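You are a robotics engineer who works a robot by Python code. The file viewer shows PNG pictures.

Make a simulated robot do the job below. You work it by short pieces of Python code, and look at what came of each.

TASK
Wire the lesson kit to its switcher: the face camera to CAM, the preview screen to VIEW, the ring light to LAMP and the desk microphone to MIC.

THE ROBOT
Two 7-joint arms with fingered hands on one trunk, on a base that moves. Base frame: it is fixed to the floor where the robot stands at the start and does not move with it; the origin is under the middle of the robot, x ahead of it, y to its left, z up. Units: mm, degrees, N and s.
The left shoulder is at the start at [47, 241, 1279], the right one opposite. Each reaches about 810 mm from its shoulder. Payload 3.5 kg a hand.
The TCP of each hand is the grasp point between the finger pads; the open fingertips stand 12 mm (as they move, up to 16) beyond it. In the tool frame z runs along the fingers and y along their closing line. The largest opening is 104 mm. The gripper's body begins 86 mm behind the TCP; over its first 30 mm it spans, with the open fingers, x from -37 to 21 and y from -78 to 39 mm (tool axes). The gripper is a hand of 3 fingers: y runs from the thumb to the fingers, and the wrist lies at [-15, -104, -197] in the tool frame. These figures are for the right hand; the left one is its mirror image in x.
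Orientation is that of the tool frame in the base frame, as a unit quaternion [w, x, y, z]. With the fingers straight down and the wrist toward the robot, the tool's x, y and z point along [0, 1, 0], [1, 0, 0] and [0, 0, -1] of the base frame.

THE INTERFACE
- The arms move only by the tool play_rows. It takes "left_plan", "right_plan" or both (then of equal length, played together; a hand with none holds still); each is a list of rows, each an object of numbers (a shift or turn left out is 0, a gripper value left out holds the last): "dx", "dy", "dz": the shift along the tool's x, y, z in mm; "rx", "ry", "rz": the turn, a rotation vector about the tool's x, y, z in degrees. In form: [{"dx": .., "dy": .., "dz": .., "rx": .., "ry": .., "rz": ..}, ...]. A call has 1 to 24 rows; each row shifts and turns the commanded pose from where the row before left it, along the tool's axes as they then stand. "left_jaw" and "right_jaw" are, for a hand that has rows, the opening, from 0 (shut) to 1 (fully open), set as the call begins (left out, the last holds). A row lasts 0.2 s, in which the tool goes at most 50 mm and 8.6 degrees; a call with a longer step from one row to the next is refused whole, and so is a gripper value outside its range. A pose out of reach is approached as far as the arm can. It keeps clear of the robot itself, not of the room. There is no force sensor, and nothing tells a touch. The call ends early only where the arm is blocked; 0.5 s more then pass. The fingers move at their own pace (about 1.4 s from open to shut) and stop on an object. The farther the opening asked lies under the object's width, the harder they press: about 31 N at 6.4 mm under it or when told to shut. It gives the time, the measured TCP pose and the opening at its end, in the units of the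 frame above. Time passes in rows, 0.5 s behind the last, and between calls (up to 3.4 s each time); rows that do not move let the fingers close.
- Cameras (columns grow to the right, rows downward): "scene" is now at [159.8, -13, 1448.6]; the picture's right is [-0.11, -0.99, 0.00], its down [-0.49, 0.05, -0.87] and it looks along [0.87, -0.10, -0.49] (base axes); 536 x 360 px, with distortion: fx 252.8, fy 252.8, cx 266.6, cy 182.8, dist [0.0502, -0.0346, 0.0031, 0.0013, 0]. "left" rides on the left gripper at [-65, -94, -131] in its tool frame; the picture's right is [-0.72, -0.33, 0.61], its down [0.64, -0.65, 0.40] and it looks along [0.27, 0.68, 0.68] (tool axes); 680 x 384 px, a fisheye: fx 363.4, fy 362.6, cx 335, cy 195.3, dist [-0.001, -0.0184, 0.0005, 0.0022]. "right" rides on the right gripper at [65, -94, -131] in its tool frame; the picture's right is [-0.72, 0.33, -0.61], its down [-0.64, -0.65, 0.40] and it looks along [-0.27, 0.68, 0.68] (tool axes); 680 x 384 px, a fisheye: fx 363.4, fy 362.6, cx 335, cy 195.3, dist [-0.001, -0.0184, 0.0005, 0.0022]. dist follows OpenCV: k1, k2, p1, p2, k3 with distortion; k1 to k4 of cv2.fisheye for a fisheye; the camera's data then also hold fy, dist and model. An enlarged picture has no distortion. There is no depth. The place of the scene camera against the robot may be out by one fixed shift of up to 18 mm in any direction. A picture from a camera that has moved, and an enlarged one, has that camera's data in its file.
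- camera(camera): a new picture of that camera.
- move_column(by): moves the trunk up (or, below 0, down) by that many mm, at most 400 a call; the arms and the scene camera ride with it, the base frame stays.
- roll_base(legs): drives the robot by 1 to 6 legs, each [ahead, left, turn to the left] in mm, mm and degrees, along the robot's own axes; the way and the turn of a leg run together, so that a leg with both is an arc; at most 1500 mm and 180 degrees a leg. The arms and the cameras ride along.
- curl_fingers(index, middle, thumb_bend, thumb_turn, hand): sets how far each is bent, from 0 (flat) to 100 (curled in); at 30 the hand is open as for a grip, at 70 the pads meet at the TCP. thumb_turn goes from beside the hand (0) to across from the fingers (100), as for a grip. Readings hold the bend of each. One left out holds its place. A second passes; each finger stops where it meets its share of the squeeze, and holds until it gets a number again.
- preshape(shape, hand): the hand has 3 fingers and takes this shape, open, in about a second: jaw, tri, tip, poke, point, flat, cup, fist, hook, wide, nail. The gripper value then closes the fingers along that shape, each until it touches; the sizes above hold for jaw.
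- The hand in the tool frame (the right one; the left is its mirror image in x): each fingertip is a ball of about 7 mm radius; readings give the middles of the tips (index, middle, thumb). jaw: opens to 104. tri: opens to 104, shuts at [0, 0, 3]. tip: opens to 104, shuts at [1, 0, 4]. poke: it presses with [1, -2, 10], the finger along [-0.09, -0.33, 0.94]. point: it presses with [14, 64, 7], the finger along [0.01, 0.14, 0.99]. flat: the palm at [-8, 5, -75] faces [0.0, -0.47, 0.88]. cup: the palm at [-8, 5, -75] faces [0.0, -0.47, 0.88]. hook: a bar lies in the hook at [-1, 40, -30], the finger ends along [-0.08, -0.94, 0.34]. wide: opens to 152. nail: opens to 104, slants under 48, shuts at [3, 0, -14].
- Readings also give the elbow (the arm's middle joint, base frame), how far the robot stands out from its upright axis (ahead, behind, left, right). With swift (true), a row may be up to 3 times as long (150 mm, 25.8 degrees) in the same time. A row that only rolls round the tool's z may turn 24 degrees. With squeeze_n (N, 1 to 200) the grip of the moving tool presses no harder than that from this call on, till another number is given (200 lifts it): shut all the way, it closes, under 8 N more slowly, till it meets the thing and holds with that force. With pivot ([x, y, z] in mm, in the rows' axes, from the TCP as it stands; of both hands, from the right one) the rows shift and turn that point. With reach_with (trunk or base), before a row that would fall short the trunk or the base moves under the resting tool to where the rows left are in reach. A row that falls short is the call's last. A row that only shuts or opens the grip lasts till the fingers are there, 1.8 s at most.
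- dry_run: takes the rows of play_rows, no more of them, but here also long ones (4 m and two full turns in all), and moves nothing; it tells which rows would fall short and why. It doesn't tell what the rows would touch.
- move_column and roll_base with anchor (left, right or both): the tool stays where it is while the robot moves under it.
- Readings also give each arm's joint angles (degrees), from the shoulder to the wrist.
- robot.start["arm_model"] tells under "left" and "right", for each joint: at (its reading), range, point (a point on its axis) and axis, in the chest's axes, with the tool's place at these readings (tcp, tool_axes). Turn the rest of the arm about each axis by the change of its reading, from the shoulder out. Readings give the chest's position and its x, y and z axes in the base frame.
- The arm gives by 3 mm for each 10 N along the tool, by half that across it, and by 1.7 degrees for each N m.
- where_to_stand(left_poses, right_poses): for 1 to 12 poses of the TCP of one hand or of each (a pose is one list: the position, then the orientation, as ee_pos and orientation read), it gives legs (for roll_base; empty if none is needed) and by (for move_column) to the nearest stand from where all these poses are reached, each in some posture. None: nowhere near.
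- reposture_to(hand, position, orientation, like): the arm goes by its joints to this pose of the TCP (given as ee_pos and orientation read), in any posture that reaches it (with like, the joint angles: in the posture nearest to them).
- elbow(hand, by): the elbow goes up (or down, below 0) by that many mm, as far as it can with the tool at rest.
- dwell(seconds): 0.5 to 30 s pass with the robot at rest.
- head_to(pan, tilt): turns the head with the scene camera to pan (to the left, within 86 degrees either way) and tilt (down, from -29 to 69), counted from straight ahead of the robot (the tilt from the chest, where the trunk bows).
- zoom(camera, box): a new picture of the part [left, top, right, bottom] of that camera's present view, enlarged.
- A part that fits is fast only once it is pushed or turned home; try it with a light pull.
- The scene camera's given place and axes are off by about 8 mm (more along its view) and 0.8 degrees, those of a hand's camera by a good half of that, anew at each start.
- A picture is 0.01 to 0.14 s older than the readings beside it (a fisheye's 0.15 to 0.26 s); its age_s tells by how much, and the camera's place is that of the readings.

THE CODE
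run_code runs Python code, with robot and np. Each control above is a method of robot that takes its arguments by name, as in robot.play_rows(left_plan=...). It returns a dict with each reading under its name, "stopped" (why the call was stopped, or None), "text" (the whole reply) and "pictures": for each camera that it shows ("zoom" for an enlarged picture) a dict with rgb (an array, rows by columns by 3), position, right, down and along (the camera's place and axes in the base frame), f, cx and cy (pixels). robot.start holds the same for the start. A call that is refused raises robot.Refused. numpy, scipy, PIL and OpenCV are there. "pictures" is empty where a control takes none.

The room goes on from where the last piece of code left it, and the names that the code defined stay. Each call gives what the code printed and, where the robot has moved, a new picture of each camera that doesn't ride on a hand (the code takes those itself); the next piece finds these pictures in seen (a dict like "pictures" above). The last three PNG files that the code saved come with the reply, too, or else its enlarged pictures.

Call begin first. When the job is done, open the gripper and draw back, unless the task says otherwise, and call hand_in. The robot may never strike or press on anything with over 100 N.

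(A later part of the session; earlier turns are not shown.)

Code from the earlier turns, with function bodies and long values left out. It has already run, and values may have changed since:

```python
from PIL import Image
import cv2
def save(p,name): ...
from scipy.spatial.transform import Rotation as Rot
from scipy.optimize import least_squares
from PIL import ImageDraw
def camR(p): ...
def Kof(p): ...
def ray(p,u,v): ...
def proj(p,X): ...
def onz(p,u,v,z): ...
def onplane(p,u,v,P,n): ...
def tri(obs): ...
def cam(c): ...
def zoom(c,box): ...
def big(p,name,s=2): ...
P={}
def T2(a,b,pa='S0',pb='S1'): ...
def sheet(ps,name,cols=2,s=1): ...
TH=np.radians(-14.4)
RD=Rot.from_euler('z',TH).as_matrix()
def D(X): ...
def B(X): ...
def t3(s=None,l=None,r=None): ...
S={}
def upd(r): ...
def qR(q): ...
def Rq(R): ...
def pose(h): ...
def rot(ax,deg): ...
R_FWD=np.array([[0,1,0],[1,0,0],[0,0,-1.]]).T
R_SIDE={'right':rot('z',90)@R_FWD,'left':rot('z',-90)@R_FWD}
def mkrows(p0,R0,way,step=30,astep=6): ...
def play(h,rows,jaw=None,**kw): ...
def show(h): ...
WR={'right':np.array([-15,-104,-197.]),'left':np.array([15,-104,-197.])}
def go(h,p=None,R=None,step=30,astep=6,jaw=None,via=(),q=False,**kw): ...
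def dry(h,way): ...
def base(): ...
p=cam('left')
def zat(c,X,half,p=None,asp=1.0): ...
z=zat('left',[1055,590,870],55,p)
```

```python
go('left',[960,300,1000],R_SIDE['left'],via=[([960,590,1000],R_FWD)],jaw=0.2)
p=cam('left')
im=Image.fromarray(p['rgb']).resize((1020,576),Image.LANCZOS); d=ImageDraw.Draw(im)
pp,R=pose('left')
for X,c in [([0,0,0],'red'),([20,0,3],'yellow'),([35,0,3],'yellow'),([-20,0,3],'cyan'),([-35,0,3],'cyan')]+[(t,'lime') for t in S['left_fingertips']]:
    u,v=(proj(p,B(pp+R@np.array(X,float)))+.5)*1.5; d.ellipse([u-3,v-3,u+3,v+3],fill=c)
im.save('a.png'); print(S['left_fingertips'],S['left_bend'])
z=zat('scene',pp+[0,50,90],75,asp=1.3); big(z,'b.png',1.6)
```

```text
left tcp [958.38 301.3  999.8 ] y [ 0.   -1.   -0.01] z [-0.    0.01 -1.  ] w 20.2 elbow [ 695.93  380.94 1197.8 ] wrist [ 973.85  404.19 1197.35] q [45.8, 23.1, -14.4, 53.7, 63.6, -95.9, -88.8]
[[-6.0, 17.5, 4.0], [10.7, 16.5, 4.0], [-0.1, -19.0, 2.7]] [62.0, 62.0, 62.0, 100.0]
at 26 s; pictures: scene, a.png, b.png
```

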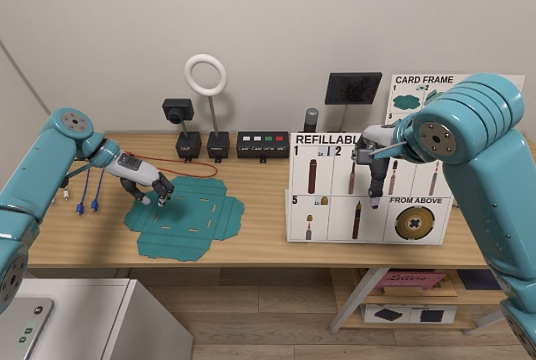

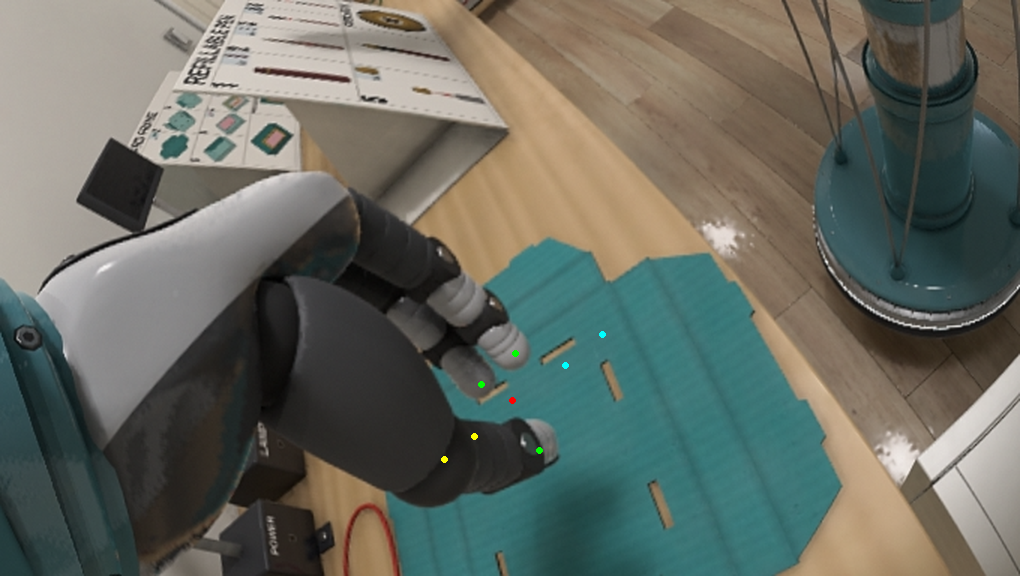

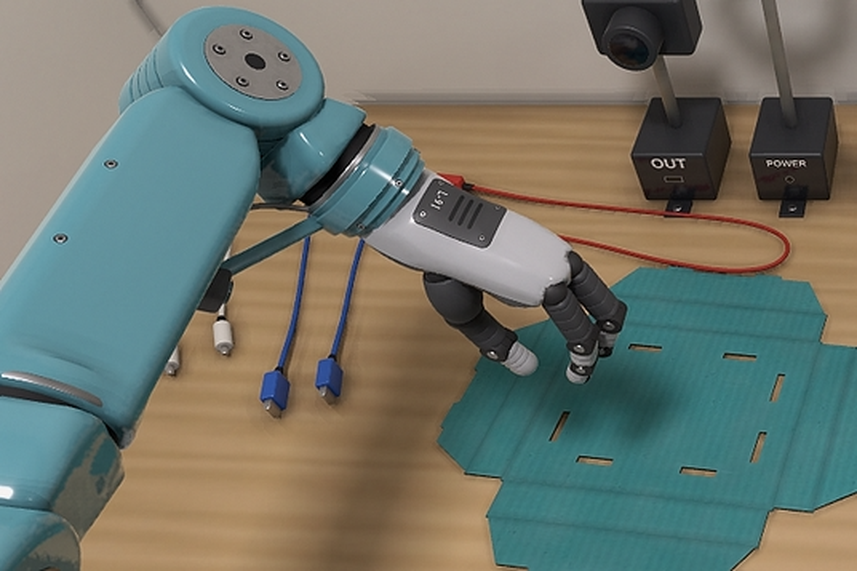

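```python
import time
P['l3']=cam('left')
Rt=rot('z',-25)@rot('u',-40)@R_SIDE['left']
print(Rt[:,2])
print(dry('left',[([900,250,1020],Rt)]))
go('left',[900,250,1020],Rt)
P['l4']=cam('left'); big(P['l4'],'a.png',1.5)
```

```text
[-0.27 -0.58 -0.77]
left hand would fall short: row 1 (row 1: the arm is stretched; short by 31.0 mm and 18.0 degrees; the last pose is in reach with the trunk moved by -150.0 mm; with reach_with the robot looks for a place from which the rows are in reach)
left fingertips at the last pose, as now bent (base frame): [[920.0, 10.0, 1027.0], [933.0, 0.0, 1027.0], [942.0, 28.0, 1005.0]]
!! off by [21.48 18.5  -7.4 ]
left tcp [ 921.48  268.5  1012.6 ] y [-0.23 -0.88  0.42] z [-0.14 -0.4  -0.91] w 20.2 elbow [ 742.21  353.9  1260.8 ] wrist [ 988.    434.29 1146.53] q [62.2, 18.0, -13.0, 10.4, 72.6, -107.8, -120.9]
at 28 s; pictures: scene, a.png
```

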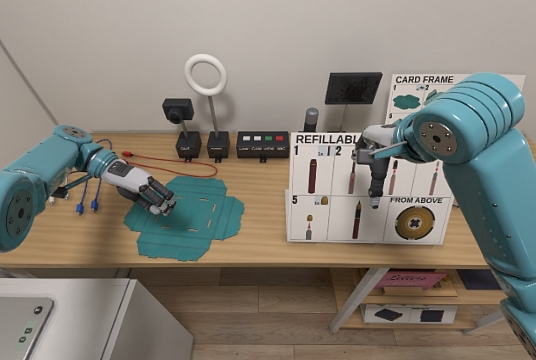

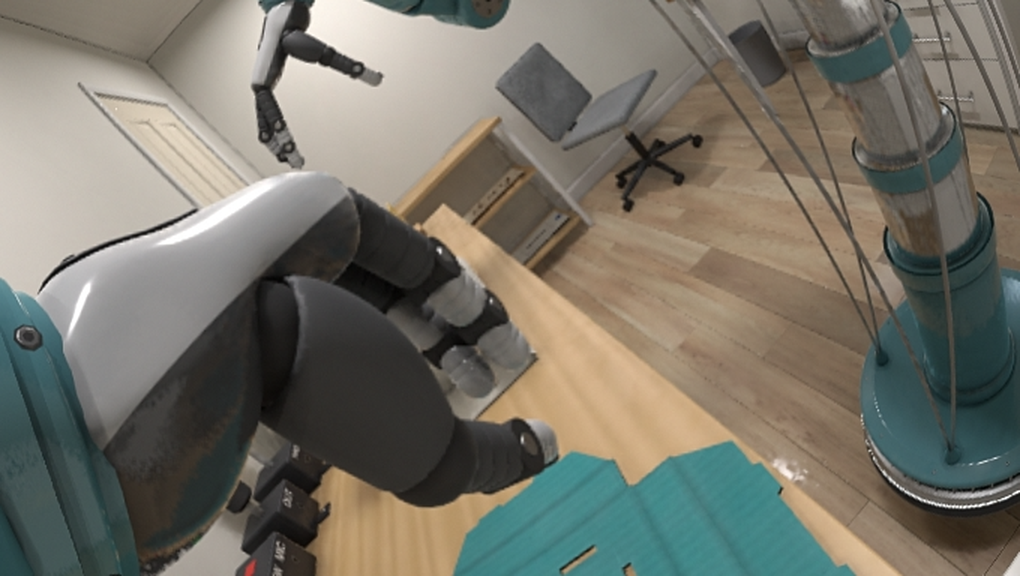

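```python
AM=robot.start['arm_model']
def fk(h,q):
    m=AM[h]; R=np.eye(3); t=np.zeros(3); pts=[];axs=[]
    for i in range(7):
        a=np.array(m['axis'][i]);a=a/np.linalg.norm(a);c=np.array(m['point'][i])
        pts.append(R@c+t);axs.append(R@a)
        Ri=Rot.from_rotvec(a*np.radians(q[i]-m['at'][i])).as_matrix()
        t=R@(c-Ri@c)+t;R=R@Ri
    return R@np.array(m['tcp'])+t, R@np.array(m['tool_axes']).T, np.array(pts), np.array(axs)
def chest():
    return D(S['chest position']), RD.T@np.array(S['chest axes']).T
def reach(h,way):
    t=dry(h,way)
    ok=t.startswith('every row')
    if not ok: print(t.split('\n')[0])
    return ok
def sgo(h,p=None,R=None,via=(),**kw):
    p0,R0=pose(h)
    if p is None:p=p0
    if not reach(h,list(via)+[(p,R)]): raise RuntimeError('not in reach')
    return go(h,p,R,via=via,**kw)
sgo('left',[960,300,1020],R_FWD)
for h in ['left','right']:
    c,Rc=chest(); p,R,pts,axs=fk(h,S[h+'_joint angles'])
    print(c+Rc@p,pose(h)[0]); print(c+pts@Rc.T); print(D(S[h+'_elbow']))
    print(np.linalg.norm(pts[3]-pts[1]),np.linalg.norm(pts[5]-pts[3]))
base()
```

```text
left tcp [ 960.74  299.33 1020.9 ] y [1. 0. 0.] z [ 0.   -0.01 -1.  ] w 20.2 elbow [ 599.31  341.06 1107.3 ] wrist [ 855.98  314.87 1217.45] q [19.9, 14.0, -3.3, 101.8, 12.1, -81.8, 6.5]
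[ 960.14  301.61 1020.66] [ 960.74  299.33 1020.9 ]
[[ 479.85  202.25 1377.9 ]
 [ 480.08  269.24 1377.9 ]
 [ 507.49  291.07 1294.44]
 [ 598.7   340.23 1108.28]
 [ 690.44  337.14 1126.81]
 [ 855.31  316.82 1217.67]
 [ 888.47  316.83 1173.81]]
[ 599.31  341.06 1107.3 ]
303.00001990936966 279.9261621413862
[ 902.85 -155.53 1145.17] [ 903.66 -156.69 1145.9 ]
[[ 478.66 -144.74 1377.86]
 [ 478.43 -211.74 1377.86]
 [ 523.7  -248.3  1308.56]
 [ 653.71 -321.97 1156.79]
 [ 717.42 -275.76 1207.48]
 [ 798.39 -170.54 1342.39]
 [ 831.47 -170.58 1298.47]]
[ 652.21 -323.77 1159.3 ]
302.90145426154714 279.8323509682712
base [449.23  27.69] hd -0.1 chest [ 459.26   28.82 1378.5 ] bow 1.8 out [567.0, 240.0, 368.0, 420.0] travel [-473.0, 281.0]
at 32 s; pictures: scene
```

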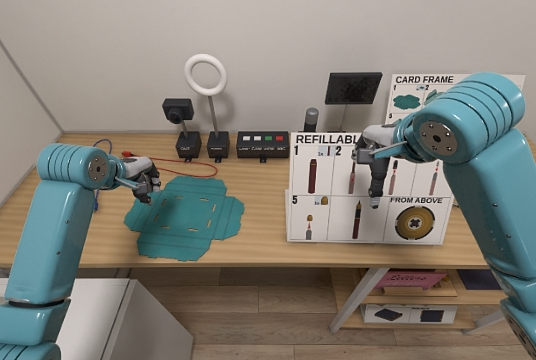

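```python
ref=None
for i in range(8):
    r=play('left',[dict(dx=10*(-1)**i)])
    z=zoom('right',[100,100,260,200]) ; zs=zoom('scene',[230,120,300,165])
    g=cv2.cvtColor(z['rgb'],cv2.COLOR_RGB2GRAY).astype(np.float32); gs=cv2.cvtColor(zs['rgb'],cv2.COLOR_RGB2GRAY).astype(np.float32)
    if ref is None: ref=g;refs=gs;z0=z;zs0=zs
    sh=cv2.phaseCorrelate(ref,g)[0]; shs=cv2.phaseCorrelate(refs,gs)[0]
    print(pose('left')[0],pose('right')[0],D(z['position']),np.degrees(Rot.from_matrix(camR(z0).T@camR(z)).as_rotvec()),np.array(sh),'|',D(zs['position']),np.degrees(Rot.from_matrix(camR(zs0).T@camR(zs)).as_rotvec()),np.array(shs))
print(z['f'],zs['f'])
```

```text
[ 961.03  310.66 1018.7 ] [ 902.88 -156.89 1144.5 ] [ 809.51  -89.6  1276.8 ] [ 0. -0.  0.] [0. 0.] | [ 570.28   28.31 1511.6 ] [-0.  0. -0.] [ 0. -0.]
[ 960.42  301.   1019.5 ] [ 903.39 -156.45 1145.3 ] [ 809.16  -91.03 1276.5 ] [-0.07 -0.01  0.08] [1.28 0.76] | [ 570.38   27.51 1511.6 ] [-0.   -0.02  0.02] [-0.93 -0.03]
[ 959.55  310.8  1020.1 ] [ 903.31 -155.75 1144.9 ] [ 808.94  -90.16 1277.  ] [-0.07 -0.04 -0.02] [0.1  0.02] | [ 570.3    28.21 1511.6 ] [-0. -0.  0.] [-0.29 -0.02]
[ 961.03  300.64 1020.3 ] [ 903.31 -156.16 1144.8 ] [ 809.04  -90.55 1276.9 ] [-0.07 -0.04 -0.01] [0.86 0.49] | [ 570.4    27.83 1511.6 ] [-0.   -0.01  0.01] [-1.18 -0.04]
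[ 960.5   310.73 1020.2 ] [ 903.31 -155.75 1144.8 ] [ 808.91  -90.06 1277.  ] [-0.07 -0.04 -0.02] [ 0.11 -0.01] | [ 570.28   28.31 1511.6 ] [-0. -0.  0.] [-0.15  0.01]
[ 960.78  300.37 1020.5 ] [ 903.34 -156.26 1144.8 ] [ 809.04  -90.55 1276.9 ] [-0.07 -0.05 -0.01] [1.03 0.58] | [ 570.33   27.71 1511.6 ] [-0.   -0.01  0.01] [-1.18 -0.04]
[ 960.55  310.54 1020.  ] [ 903.31 -155.75 1144.8 ] [ 808.94  -90.16 1277.  ] [-0.07 -0.04 -0.02] [0.15 0.02] | [ 570.3    28.21 1511.6 ] [-0. -0.  0.] [-0.04 -0.02]
[ 960.2   301.05 1018.9 ] [ 902.2  -156.24 1144.6 ] [ 808.96  -90.67 1276.9 ] [-0.07 -0.05 -0.01] [1.03 0.69] | [ 570.35   27.61 1511.6 ] [-0.   -0.02  0.02] [-0.98 -0.03]
1187.2 1939.4
at 37 s; pictures: scene, 070_zoom.png, 072_zoom.png, 073_zoom.png
```

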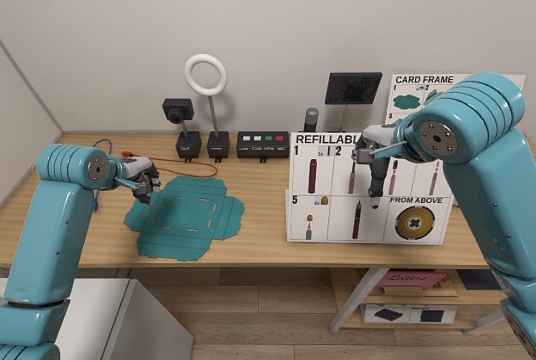

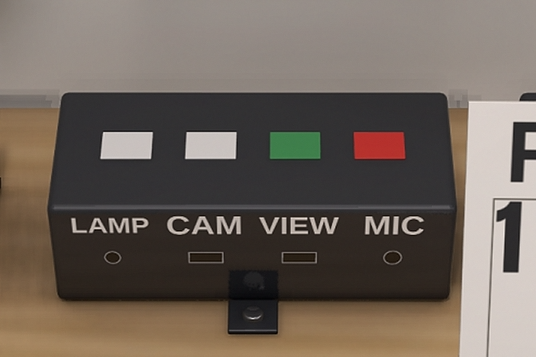

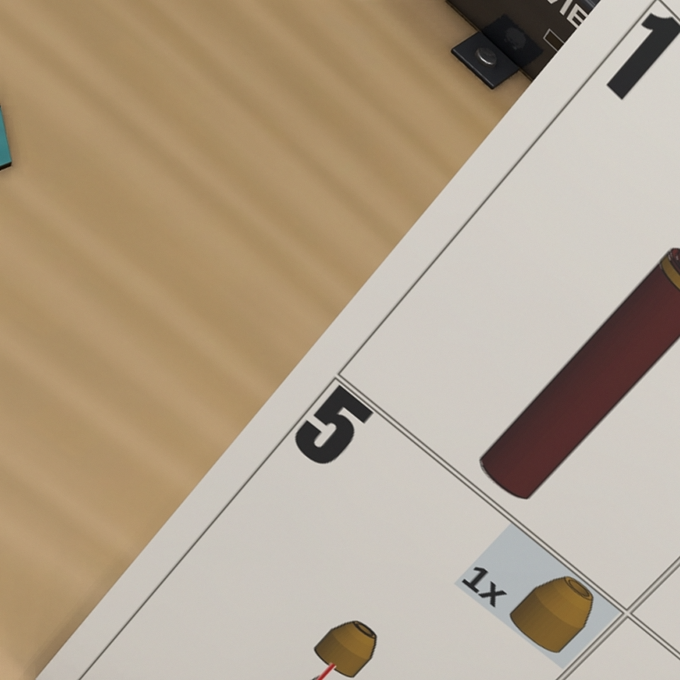

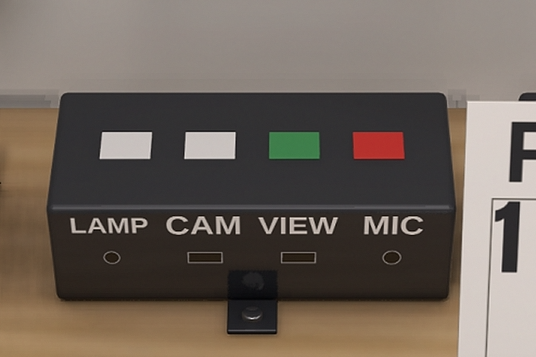

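```python
sgo('right',[800,-60,1230],R_FWD)
sgo('left',[880,300,1060],R_FWD)
def roll_to(u,v,hd,**kw):
    x,y,h=S['robot x, y, heading']; c=D([x,y,0]); h=h-np.degrees(TH)
    d=rot('z',-h)@(np.array([u,v,0])-c)
    legs=[]
    if np.linalg.norm(d)>3: legs.append([float(d[0]),float(d[1]),0])
    if abs(hd-h)>0.5: legs.append([0,0,float(hd-h)])
    r=upd(robot.roll_base(legs=legs,**kw)); base(); return r
roll_to(590,70,0)
upd(robot.head_to(pan=0,tilt=45))
show('left');show('right')
p=cam('scene'); big(p,'a.png'); big(cam('left'),'b.png',1.5); big(cam('right'),'c.png',1.5)
```

```text
right tcp [ 799.94  -59.95 1230.3 ] y [ 1.   -0.01  0.  ] z [ 0. -0. -1.] w 103.7 elbow [ 752.76 -334.61 1337.2 ] wrist [ 695.22  -73.75 1427.01] q [81.6, 28.6, -68.1, 138.2, 57.4, -115.7, 93.9]
left tcp [ 879.68  300.2  1061.6 ] y [1. 0. 0.] z [ 0. -0. -1.] w 20.1 elbow [ 549.35  352.7  1095.  ] wrist [ 774.99  315.19 1258.23] q [9.8, 16.3, 0.0, 124.7, 14.2, -94.4, 9.5]
base [594.92  69.43] hd 0.1 chest [ 601.45   69.77 1379.2 ] bow 1.8 out [486.0, 240.0, 385.0, 430.0] travel [-473.0, 281.0]
left tcp [1021.08  341.77 1061.6 ] y [ 1.    0.   -0.01] z [-0.01 -0.   -1.  ] w 20.1 elbow [ 691.86  394.76 1096.4 ] wrist [ 918.43  357.19 1259.27] q [10.2, 16.3, -0.1, 124.3, 14.2, -94.9, 9.5]
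right tcp [ 942.2   -18.88 1231.6 ] y [ 1. -0.  0.] z [ 0.  0. -1.] w 103.7 elbow [ 892.84 -293.48 1341.8 ] wrist [ 838.14  -33.46 1428.6 ] q [81.4, 28.6, -68.0, 138.1, 57.4, -115.6, 93.7]
at 43 s; pictures: scene, a.png, b.png, c.png
```

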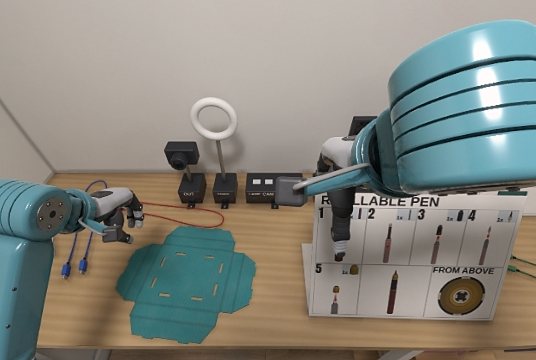

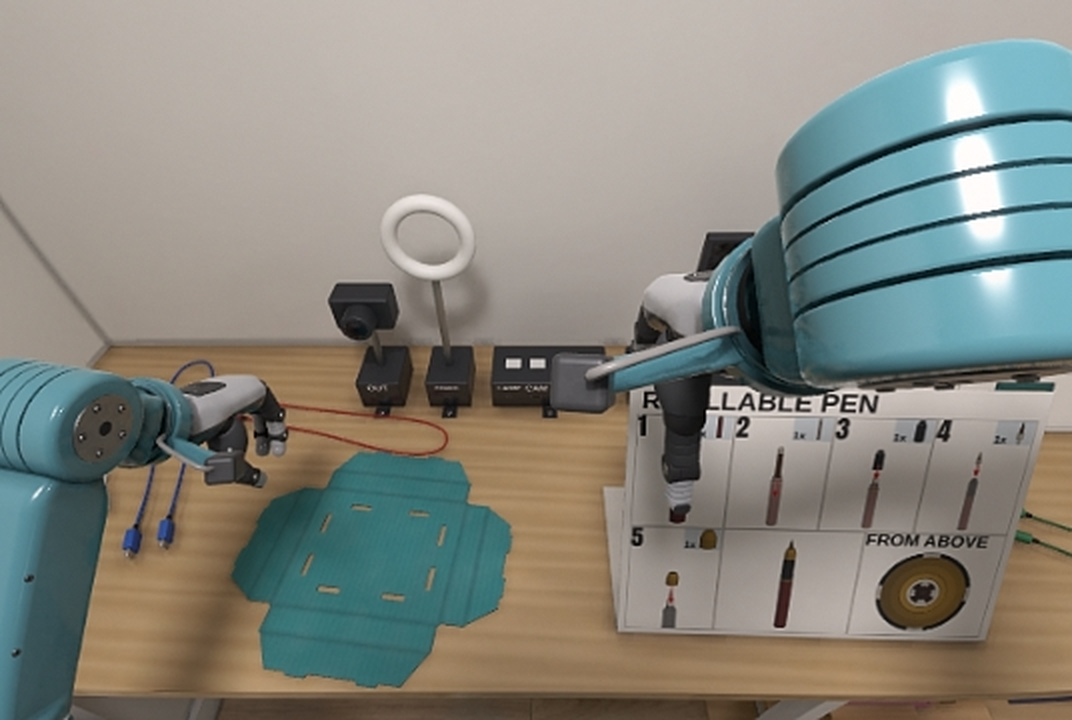

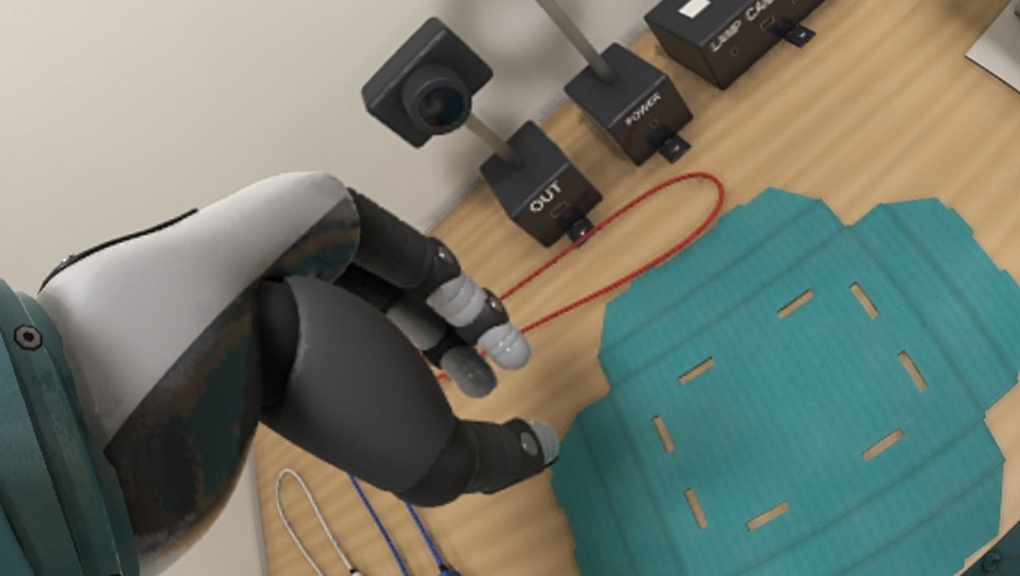

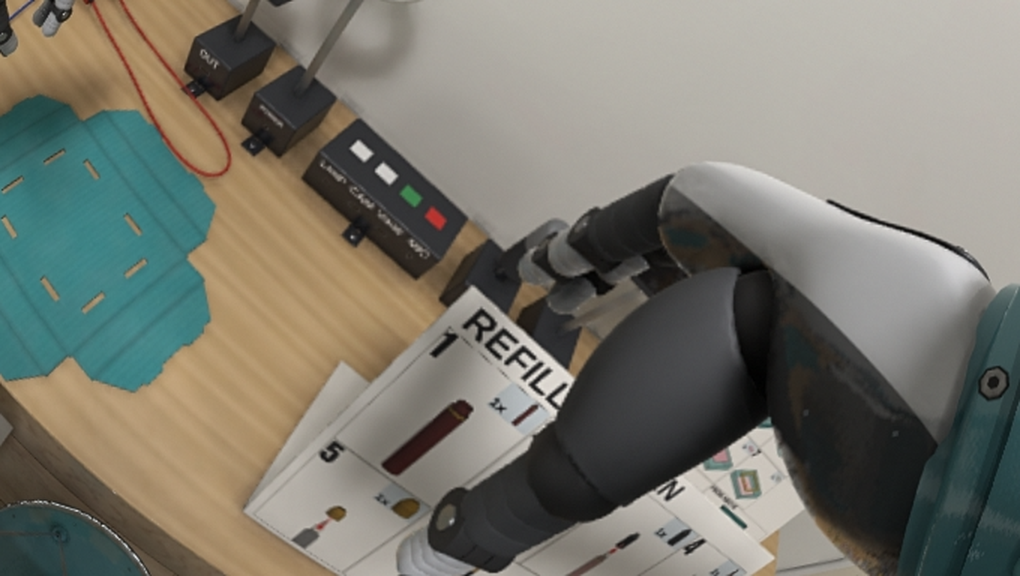

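```python
import pickle, os
def dk(p):  # picture with its pose in the desk frame
    q=dict(p)
    for k in ['position','right','down','along']: q[k]=D(p[k])
    return q
s2=dk(P['S2'])
LM={}
def addlm(n,uv,P0,e1,e2,size):
    e1=np.array(e1,float);e2=np.array(e2,float);e1/=np.linalg.norm(e1);e2/=np.linalg.norm(e2)
    LM[n]=dict(X=onplane(s2,uv[0]/2-.25,uv[1]/2-.25,P0,np.cross(e1,e2)),e1=e1,e2=e2,size=size)
for i,uv in enumerate([(386,454),(429,459),(363,465),(443,474),(352,494),(439,501),(367,508),(412,514)]): addlm(f'slot{i}',uv,[0,0,863],[0,-1,0],[-1,0,0],(22,22))
for i,uv in enumerate([(499,347),(518,347),(537,347),(555,347)]): addlm(f'btn{i}',uv,[0,0,922],[0,-1,0],[-1,0,0],(17,15))
for n,uv in [('tOUT',(396,366)),('tPOWER',(448,367)),('tLAMP',(495,367)),('tCAM',(517,367)),('tVIEW',(538,367)),('tMIC',(559,367))]: addlm(n,uv,[1275,0,0],[0,-1,0],[0,0,-1],(20,8))
for n,uv in [('p1',(581,398)),('p5',(579,469)),('px',(622,470)),('p2',(644,396)),('pen',(602,500))]: addlm(n,uv,[932,0,862],[0,-1,0],[-150,0,-259],(16,20))
for n in LM: print(n,LM[n]['X'])
CAL=[]
def grab(c,names=None):
    p=dk(cam(c)); H,W=p['rgb'].shape[:2]; out={}
    for n,l in LM.items():
        if names and n not in names: continue
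        dv=l['X']-p['position']; dist=np.linalg.norm(dv); nn=np.cross(l['e1'],l['e2'])
        if dv@p['along']/dist<0.45 or dv@nn/dist<0.25: continue
        u,v=proj(p,l['X'])
        if not(12<u<W-12 and 12<v<H-12): continue
        hy=max(p['f']*48/dist, 56 if c!='scene' else 30); hx=hy*(1 if c!='scene' else 1.5); hy=min(hy,H/2-1)
        u=min(max(u,hx),W-hx); v=min(max(v,hy),H-hy)
        z=dk(zoom(c,[u-hx,v-hy,u+hx,v+hy])); z['rgb']=np.array(z['rgb']); out[n]=z
    CAL.append(dict(cam=c,p=p,z=out,S=dict(S)))
    return len(out)
t=time.time()
print(grab('left'),grab('right'),grab('scene'),time.time()-t)
```

```text
slot0 [1091.85  313.54  863.  ]
slot1 [1079.92  228.57  863.  ]
slot2 [1067.92  352.5   863.  ]
slot3 [1047.16  197.68  863.  ]
slot4 [1007.73  358.78  863.  ]
slot5 [992.3  198.33 863.  ]
slot6 [980.08 325.41 863.  ]
slot7 [967.83 243.15 863.  ]
btn0 [1323.47  100.94  922.  ]
btn1 [1323.33   59.58  922.  ]
btn2 [1323.19   18.23  922.  ]
btn3 [1323.06  -20.93  922.  ]
tOUT [1275.    316.93  915.15]
tPOWER [1275.    207.73  911.37]
tLAMP [1275.    107.93  910.89]
tCAM [1275.     61.12  910.7 ]
tVIEW [1275.     16.41  910.54]
tMIC [1275.    -28.3   910.39]
p1 [1057.64  -49.03 1078.94]
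p5 [994.19 -48.91 969.38]
px [ 993.29 -120.41  967.83]
p2 [1059.32 -148.76 1081.84]
pen [964.73 -89.26 918.52]
11 21 23 49.63038420677185
at 43 s; pictures: 140_zoom.png, 141_zoom.png, 142_zoom.png
```

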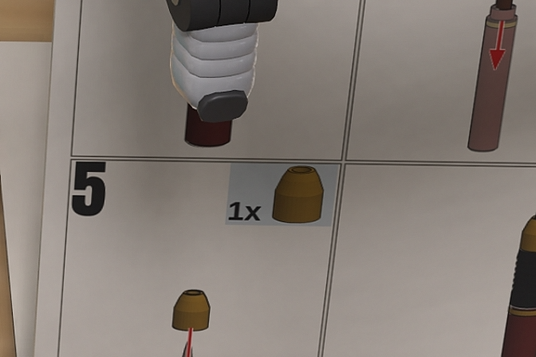

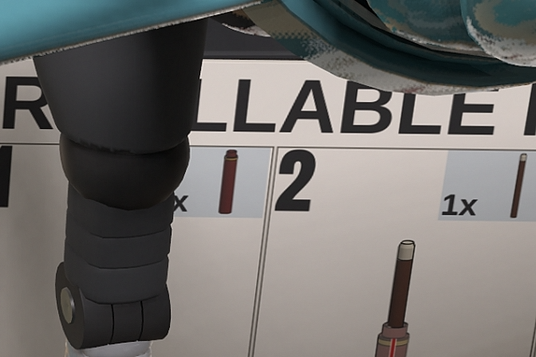

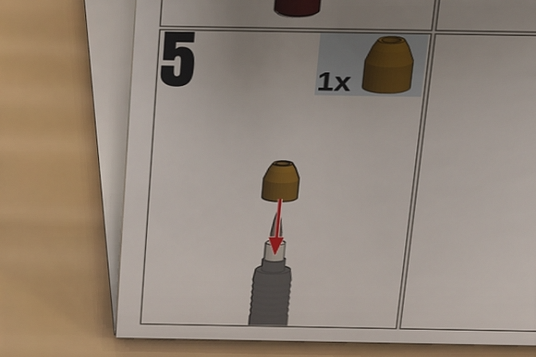

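```python
def grab(c,names=None,half=80):
    p=dk(cam(c)); H,W=p['rgb'].shape[:2]; out={}; zs=[]
    for n,l in LM.items():
        if names and n not in names: continue
        dv=l['X']-p['position']; dist=np.linalg.norm(dv); nn=np.cross(l['e1'],l['e2'])
        if dv@p['along']/dist<0.45 or dv@nn/dist<0.25: continue
        u,v=proj(p,l['X'])
        if not(12<u<W-12 and 12<v<H-12): continue
        ok=False
        for z in zs:
            a,b=proj(z,l['X']); m=z['f']*28/dist; h_,w_=z['rgb'].shape[:2]
            if m<a<w_-m and m<b<h_-m: out[n]=z; ok=True; break
        if ok: continue
        hy=max(p['f']*half/dist, 56 if c!='scene' else 30); hx=hy*(1 if c!='scene' else 1.5); hy=min(hy,H/2-1)
        u=min(max(u,hx),W-hx); v=min(max(v,hy),H-hy)
        z=dk(zoom(c,[u-hx,v-hy,u+hx,v+hy])); z['rgb']=np.array(z['rgb']); out[n]=z; zs.append(z)
    CAL.append(dict(cam=c,p=p,z=out,S=dict(S)))
    return len(out),len(zs)
def ori(yaw=0,tilt=0,roll=0): return rot('z',yaw)@rot('v',-tilt)@rot('u',roll)@R_FWD
ps=[]
for pos,o in [([1060,220,1040],(0,20,0)),([1030,280,1060],(-40,10,0)),([1060,300,1080],(-70,0,0)),([1080,170,1030],(30,25,0)),([1040,200,1030],(0,10,25)),([1130,150,970],(5,35,0)),([1060,220,1060],(-10,15,-25))]:
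    try: sgo('left',pos,ori(*o),q=True)
    except RuntimeError: continue
    upd(robot.dwell(seconds=0.7))
    print(pos,o,grab('left')); ps.append(CAL[-1]['p'])
sheet(ps,'a.png',3,0.7)
```

```text
[1060, 220, 1040] (0, 20, 0) (12, 5)
[1030, 280, 1060] (-40, 10, 0) (16, 7)
[1060, 300, 1080] (-70, 0, 0) (17, 6)
[1080, 170, 1030] (30, 25, 0) (10, 4)
[1040, 200, 1030] (0, 10, 25) (9, 5)
[1130, 150, 970] (5, 35, 0) (10, 4)
[1060, 220, 1060] (-10, 15, -25) (13, 6)
at 62 s; pictures: scene, a.png
```

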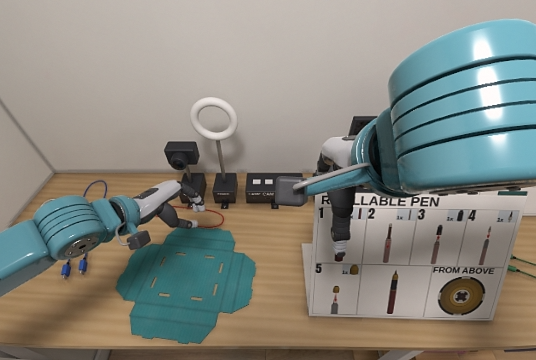

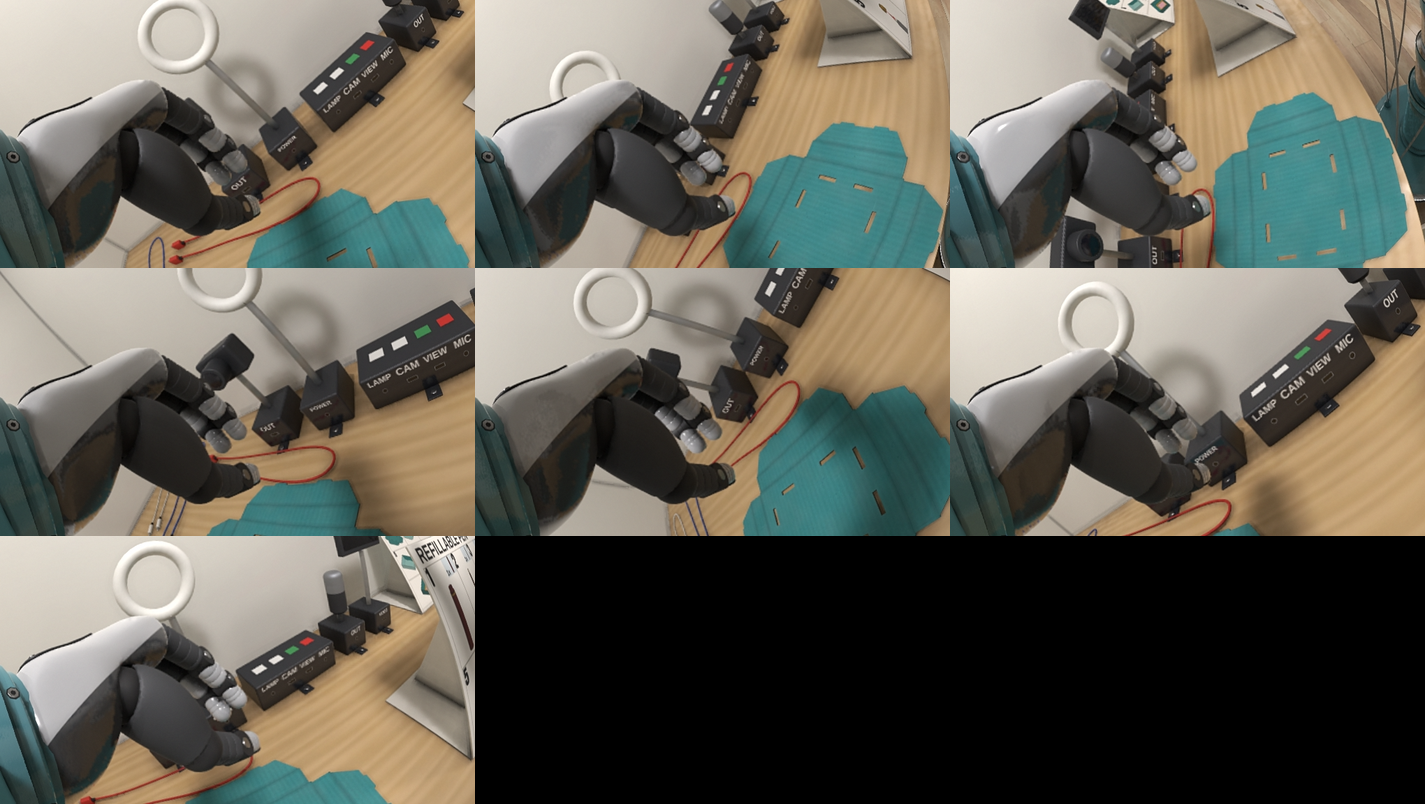

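```python
sgo('left',[960,560,1100],R_FWD)
ps=[]
for pos,o in [([1000,80,1180],(0,10,0)),([1050,130,1060],(10,15,0)),([1020,110,1070],(45,5,0)),([1040,130,1100],(70,0,0)),([1090,110,1030],(-10,30,0)),([1050,120,1050],(20,15,-20)),([1060,140,1070],(15,15,22))]:
    try: sgo('right',pos,ori(*o),jaw=0.2)
    except RuntimeError: continue
    upd(robot.dwell(seconds=0.7))
    print(pos,o,grab('right')); ps.append(CAL[-1]['p'])
sheet(ps,'a.png',3,0.7)
```

```text
left tcp [ 960.72  558.36 1100.3 ] y [1.   0.01 0.  ] z [ 0.  0. -1.] w 20.1 elbow [ 616.83  606.97 1444.8 ] wrist [ 855.91  571.81 1296.98] q [21.9, 106.0, -49.8, 115.3, 67.7, -23.6, 35.2]
right tcp [1000.05   79.09 1178.9 ] y [0.98 0.   0.18] z [ 0.18 -0.   -0.98] w 26.0 elbow [ 920.8  -209.38 1367.3 ] wrist [ 862.99   63.92 1354.5 ] q [90.1, 12.5, -93.1, 120.4, 41.5, -101.4, 103.9]
[1000, 80, 1180] (0, 10, 0) (17, 9)
right tcp [1050.43  131.36 1059.4 ] y [0.95 0.17 0.26] z [ 0.26  0.04 -0.97] w 20.9 elbow [ 913.65 -176.32 1304.2 ] wrist [ 903.58   91.27 1222.73] q [79.4, 6.2, -107.3, 100.6, 20.7, -79.3, 101.1]
[1050, 130, 1060] (10, 15, 0) (16, 8)
right tcp [1020.98  110.17 1072.4 ] y [0.71 0.7  0.09] z [ 0.06  0.06 -1.  ] w 20.9 elbow [ 913.14 -244.29 1367.2 ] wrist [ 946.07   13.87 1259.39] q [91.5, 18.7, -112.6, 107.0, 40.3, -44.3, 69.5]
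[1020, 110, 1070] (45, 5, 0) (17, 8)
right tcp [1038.54  129.44 1100.2 ] y [ 0.34  0.94 -0.  ] z [-0.01 -0.   -1.  ] w 20.9 elbow [ 916.32 -210.84 1408.  ] wrist [1018.64   26.84 1297.5 ] q [100.3, 12.0, -116.6, 89.8, 95.4, -28.8, 6.3]
[1040, 130, 1100] (70, 0, 0) (10, 6)
right tcp [1091.87  110.72 1029.7 ] y [ 0.85 -0.15  0.5 ] z [ 0.5  -0.09 -0.86] w 20.9 elbow [ 889.22 -135.83 1237.  ] wrist [ 903.2   128.87 1147.7 ] q [65.2, -1.6, -105.5, 83.4, -0.4, -94.6, 109.6]
[1090, 110, 1030] (-10, 30, 0) (12, 6)
right tcp [1049.29  120.12 1048.7 ] y [0.91 0.33 0.26] z [ 0.34 -0.23 -0.91] w 20.9 elbow [ 904.19 -151.91 1283.  ] wrist [ 890.64  118.84 1205.79] q [74.8, 1.1, -106.2, 95.8, 16.6, -89.0, 83.1]
[1050, 120, 1050] (20, 15, -20) (15, 7)
right tcp [1059.74  139.74 1071.  ] y [0.93 0.25 0.26] z [ 0.13  0.42 -0.9 ] w 20.9 elbow [ 889.54 -252.51 1263.6 ] wrist [ 941.86   17.3  1215.78] q [68.8, 21.1, -94.5, 103.1, 14.5, -51.7, 95.7]
[1060, 140, 1070] (15, 15, 22) (15, 6)
at 82 s; pictures: scene, a.png
```

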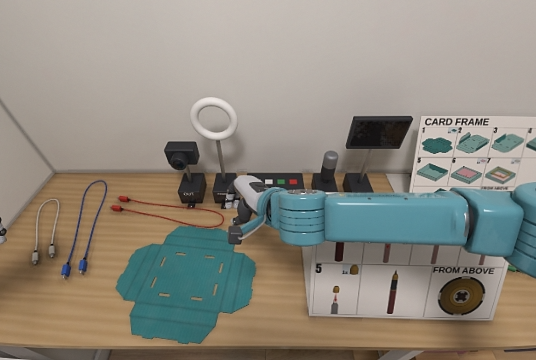

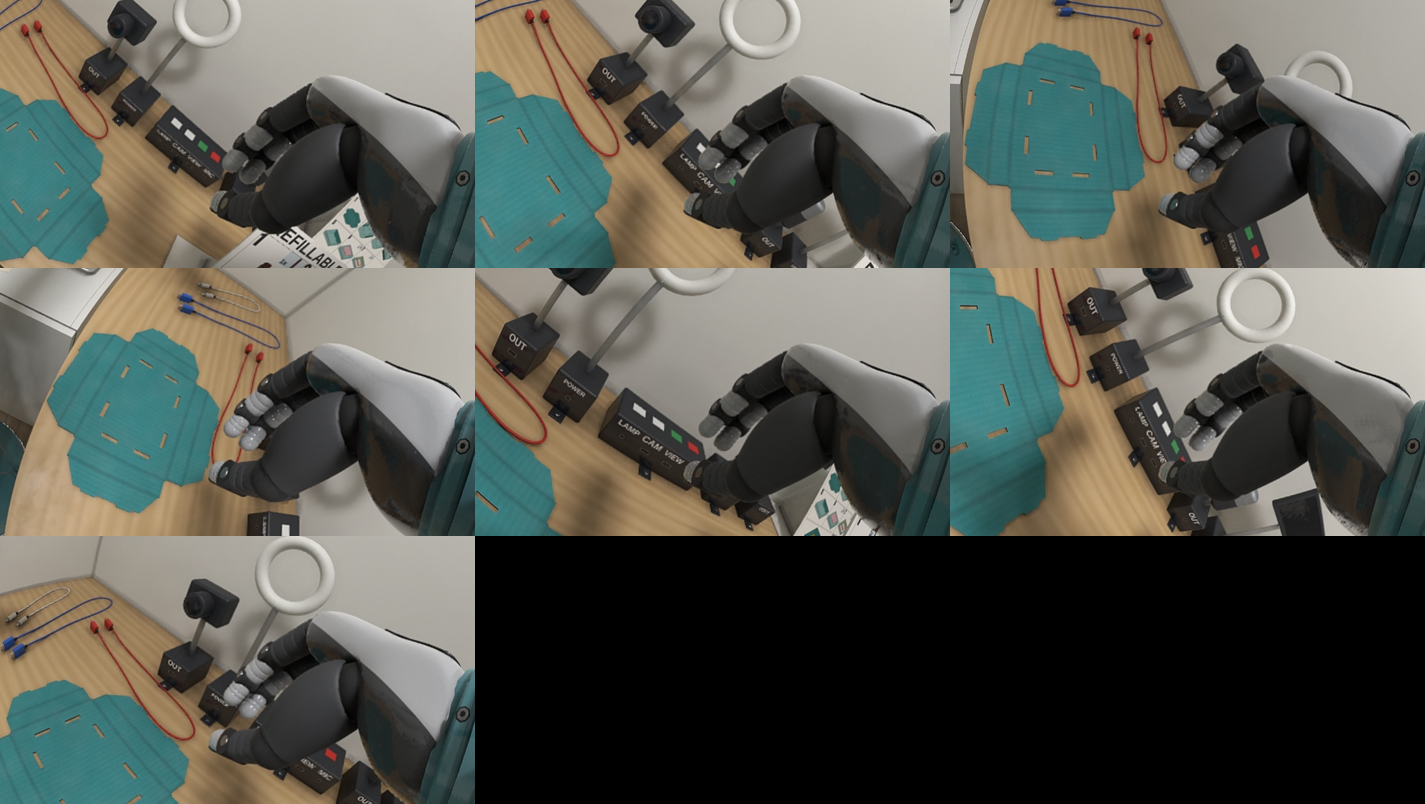

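```python
sgo('right',[830,-330,1120],ori(0,0,0),via=[([950,60,1170],R_FWD),([880,-150,1170],R_FWD)])
for pan,tilt in [(0,45),(25,35),(-15,55),(10,22),(35,58)]:
    upd(robot.head_to(pan=pan,tilt=tilt)); print(grab('scene',half=95))
upd(robot.head_to(pan=5,tilt=42))
def rect(z,l,hx,hy,res=0.25,X=None):
    X=l['X'] if X is None else X
    a=np.arange(-hx,hx+1e-6,res);b=np.arange(-hy,hy+1e-6,res)
    A,Bq=np.meshgrid(a,b); W=X+A[...,None]*l['e1']+Bq[...,None]*l['e2']
    uv=proj(z,W.reshape(-1,3)).reshape(A.shape+(2,)).astype(np.float32)
    return cv2.remap(z['rgb'],uv[...,0],uv[...,1],cv2.INTER_CUBIC)
ref=CAL[-5]
sheet([rect(ref['z'][n],LM[n],32,22) for n in LM if n in ref['z']],'a.png',5)
print([n for n in LM if n in ref['z']])
```

```text
right hand would fall short: row 2, 3 (row 2: joint 4 at its end (1 is at the shoulder); short by 129.0 mm and 0.0 degrees; the last pose is in reach with the trunk moved by 50.0 mm; with reach_with the robot looks for a place from which the rows are in reach)
Traceback (most recent call last):
  File "code18", line 2, in <module>
    sgo('right',[830,-330,1120],ori(0,0,0),via=[([950,60,1170],R_FWD),([880,-150,1170],R_FWD)])
    ~~~^^^^^^^^^^^^^^^^^^^^^^^^^^^^^^^^^^^^^^^^^^^^^^^^^^^^^^^^^^^^^^^^^^^^^^^^^^^^^^^^^^^^^^^^
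  File "code12", line 21, in sgo
    if not reach(h,list(via)+[(p,R)]): raise RuntimeError('not in reach')
                                       ^^^^^^^^^^^^^^^^^^^^^^^^^^^^^^^^^^
RuntimeError: not in reach
at 82 s; pictures: scene
```

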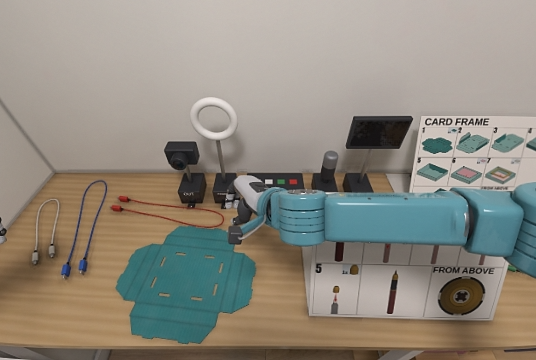

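```python
sgo('right',[880,-520,1130],ori(-20,0,0),via=[([1000,80,1200],R_FWD),([1000,-200,1220],R_FWD),([930,-480,1200],ori(-20))])
for pan,tilt in [(0,45),(25,35),(-15,55),(10,22),(35,58)]:
    upd(robot.head_to(pan=pan,tilt=tilt)); print(grab('scene',half=95))
upd(robot.head_to(pan=5,tilt=42))
def rect(z,l,hx,hy,res=0.25,X=None):
    X=l['X'] if X is None else X
    a=np.arange(-hx,hx+1e-6,res);b=np.arange(-hy,hy+1e-6,res)
    A,Bq=np.meshgrid(a,b); W=X+A[...,None]*l['e1']+Bq[...,None]*l['e2']
    uv=proj(z,W.reshape(-1,3)).reshape(A.shape+(2,)).astype(np.float32)
    return cv2.remap(z['rgb'],uv[...,0],uv[...,1],cv2.INTER_CUBIC)
ref=CAL[-5]
sheet([rect(ref['z'][n],LM[n],32,22) for n in LM if n in ref['z']],'a.png',5)
print([n for n in LM if n in ref['z']])
```

```text
right tcp [ 881.74 -520.06 1129.6 ] y [ 0.94 -0.33  0.01] z [ 0.01  0.   -1.  ] w 20.9 elbow [ 512.61 -451.61 1397.3 ] wrist [ 777.31 -499.61 1325.88] q [79.3, 117.1, -92.6, 113.6, 75.1, -39.8, 24.2]
(23, 9)
(20, 8)
(23, 9)
(10, 3)
(22, 9)
['slot0', 'slot1', 'slot2', 'slot3', 'slot4', 'slot5', 'slot6', 'slot7', 'btn0', 'btn1', 'btn2', 'btn3', 'tOUT', 'tPOWER', 'tLAMP', 'tCAM', 'tVIEW', 'tMIC', 'p1', 'p5', 'px', 'p2', 'pen']
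at 97 s; pictures: scene, a.png
```

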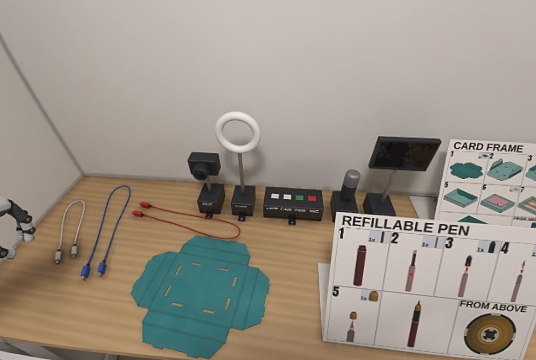

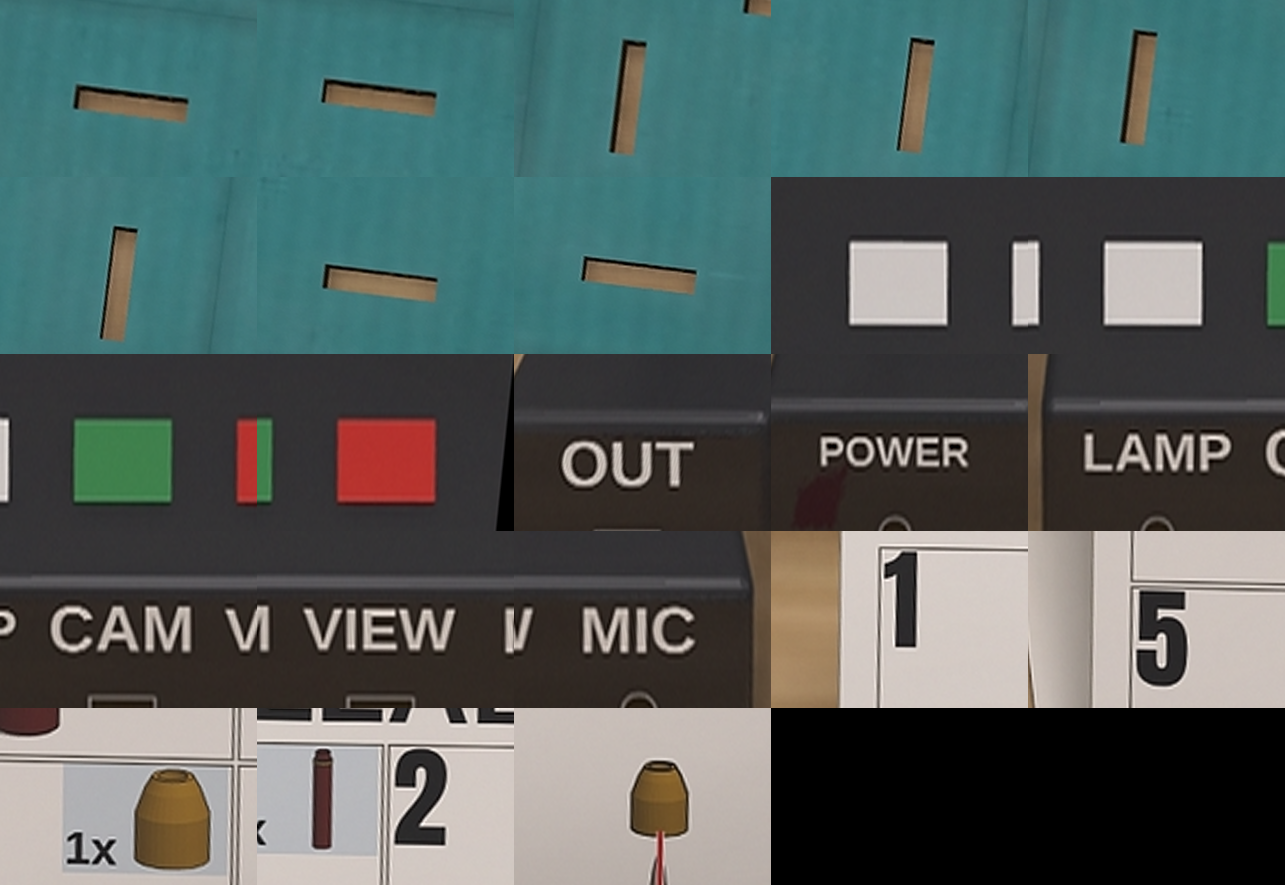

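```python
def feat(n,im):
    im=im.astype(np.float32)
    if n.startswith('slot'):
        f=(im[...,1]-im[...,0])/(im.sum(2)+60); f=np.clip(f,0,np.percentile(f,50))
    else: f=im.max(2)
    return cv2.GaussianBlur(f,(0,0),1.2)
CORR={'left':np.zeros(9),'right':np.zeros(9),'scene':np.zeros(9)}
def headR(s): return RD.T@np.array(s['chest axes']).T
def corr(z,par,c,s,x=None):
    x=CORR[c] if x is None else x
    Rp=camR(par); Rw=Rp@Rot.from_rotvec(np.radians(x[3:6])).as_matrix()@Rp.T
    q=dict(z)
    for k in ['right','down','along']: q[k]=Rw@z[k]
    q['position']=z['position']+Rp@x[:3]+(headR(s)@x[6:9] if c=='scene' else 0)
    return q
RES=0.25
def match_all(search=13,thr=0.85):
    obs=[]
    for n,l in LM.items():
        hx,hy=l['size']
        zr=corr(ref['z'][n],ref['p'],'scene',ref['S'])
        T=feat(n,rect(zr,l,hx,hy))
        for i,c in enumerate(CAL):
            if n not in c['z']: continue
            z=corr(c['z'][n],c['p'],c['cam'],c['S'])
            I=feat(n,rect(z,l,hx+search,hy+search))
            m=cv2.matchTemplate(I,T,cv2.TM_CCOEFF_NORMED); _,mx,_,(a,b)=cv2.minMaxLoc(m)
            if mx<thr or not(0<a<m.shape[1]-1 and 0<b<m.shape[0]-1): continue
            da=0.5*(m[b,a-1]-m[b,a+1])/(m[b,a-1]-2*mx+m[b,a+1]); db=0.5*(m[b-1,a]-m[b+1,a])/(m[b-1,a]-2*mx+m[b+1,a])
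            X=l['X']+((a+da)*RES-search)*l['e1']+((b+db)*RES-search)*l['e2']
            o,d=ray(c['z'][n],*proj(z,X))
            obs.append((n,i,o,d,mx))
    return obs
def ba(obs,jit=0.15):
    names=list(LM); cams=['left','right','scene']; nI=len(CAL)
    x0=np.concatenate([CORR[c] for c in cams]+[LM[n]['X'] for n in names]+[np.zeros(6*nI)])
    li=np.array([names.index(o[0]) for o in obs]); ii=np.array([o[1] for o in obs]); ci=np.array([cams.index(CAL[i]['cam']) for i in ii])
    O=np.array([o[2] for o in obs]); Dd=np.array([o[3] for o in obs]); Rp=np.array([camR(CAL[i]['p']) for i in ii]); Rh=np.array([headR(CAL[i]['S']) for i in ii])
    def res(x,raw=False):
        C=x[:27].reshape(3,9); X=x[27:27+3*len(names)].reshape(-1,3); J=x[27+3*len(names):].reshape(-1,6)
        o=O+np.einsum('nij,nj->ni',Rp,C[ci,:3])+np.einsum('nij,nj->ni',Rh,C[ci,6:9])*(ci==2)[:,None]+J[ii,:3]
        d=Rot.from_rotvec(np.einsum('nij,nj->ni',Rp,np.radians(C[ci,3:6]))+np.radians(J[ii,3:])).apply(Dd)
        e=np.cross(X[li]-o,d)
        if raw: return np.linalg.norm(e,axis=1)
        return np.concatenate([e.ravel()/0.15,(C[:,:3]/8).ravel(),(C[:,3:6]/1).ravel(),(C[:,6:]/12).ravel(),(J[:,:3]/jit).ravel(),(J[:,3:]/(jit*0.15)).ravel()])
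    s=least_squares(res,x0,loss='soft_l1')
    x=s.x; e=res(x,True); sd=np.sqrt(np.diag(np.linalg.pinv(s.jac.T@s.jac)))
    for k,c in enumerate(cams): CORR[c]=x[9*k:9*k+9].copy(); print(c,CORR[c],'sd',sd[9*k:9*k+6],'n',(ci==k).sum(),'med',np.median(e[ci==k]).round(2),'max',e[ci==k].max().round(2))
    for k,n in enumerate(names): LM[n]['X']=x[27+3*k:30+3*k].copy()
    print('jit',np.abs(x[27+3*len(names):].reshape(-1,6)).max(0))
    return e
obs=match_all(16,0.8); e=ba(obs)
obs=match_all(4,0.9); e=ba(obs)
for n in LM: print(n,LM[n]['X'],sum(o[0]==n for o in obs))
```

```text
left [ 1.71 -2.19 -4.69 -0.28 -0.17  0.31 -0.   -0.   -0.  ] sd [0.41 0.36 0.3  0.04 0.05 0.04] n 63 med 0.07 max 1.53
right [-4.35  0.94 -0.75 -0.46  0.39 -0.85 -0.   -0.   -0.  ] sd [0.33 0.39 0.33 0.04 0.04 0.04] n 90 med 0.07 max 1.89
scene [  4.96  -3.66  14.46  -0.31  -0.42  -0.31  -3.54   0.65 -11.21] sd [0.34 0.49 0.57 0.03 0.03 0.03] n 115 med 0.06 max 0.99
jit [0.65 0.76 1.03 0.09 0.08 0.04]
left [ 1.99 -2.02 -4.6  -0.27 -0.19  0.32 -0.   -0.   -0.  ] sd [0.4  0.33 0.31 0.04 0.04 0.04] n 81 med 0.06 max 0.19
right [-4.27  1.03 -0.76 -0.45  0.37 -0.84 -0.   -0.   -0.  ] sd [0.33 0.36 0.33 0.03 0.04 0.04] n 94 med 0.05 max 0.3
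scene [  5.02  -3.51  14.65  -0.32  -0.42  -0.31  -3.73   0.74 -10.72] sd [0.34 0.48 0.59 0.03 0.03 0.03] n 113 med 0.05 max 0.21
jit [0.69 0.85 0.73 0.06 0.11 0.04]
slot0 [1089.07  309.48  853.67] 16
slot1 [1078.12  225.7   853.58] 18
slot2 [1065.23  347.68  853.59] 14
slot3 [1045.99  195.25  853.56] 15
slot4 [1005.96  353.4   853.57] 9
slot5 [992.13 195.32 853.57] 13
slot6 [979.16 320.41 853.48] 10
slot7 [967.78 239.26 853.43] 11
btn0 [1317.4   102.26  911.87] 16
btn1 [1317.54   61.7   911.91] 15
btn2 [1317.62   21.1   912.  ] 15
btn3 [1317.82  -17.26  912.03] 15
tOUT [1267.13  313.65  906.  ] 18
tPOWER [1267.65  206.23  903.03] 16
tLAMP [1267.88  108.49  903.16] 18
tCAM [1267.95   62.75  903.24] 16
tVIEW [1268.06   19.06  903.34] 14
tMIC [1268.19  -24.62  903.55] 14
p1 [1051.67  -45.26 1075.72] 4
p5 [991.22 -45.89 969.02] 5
px [ 990.56 -114.49  968.54] 5
p2 [1053.23 -140.43 1079.68] 5
pen [962.78 -84.92 920.27] 6
at 97 s; pictures: none, as the robot has not moved
```

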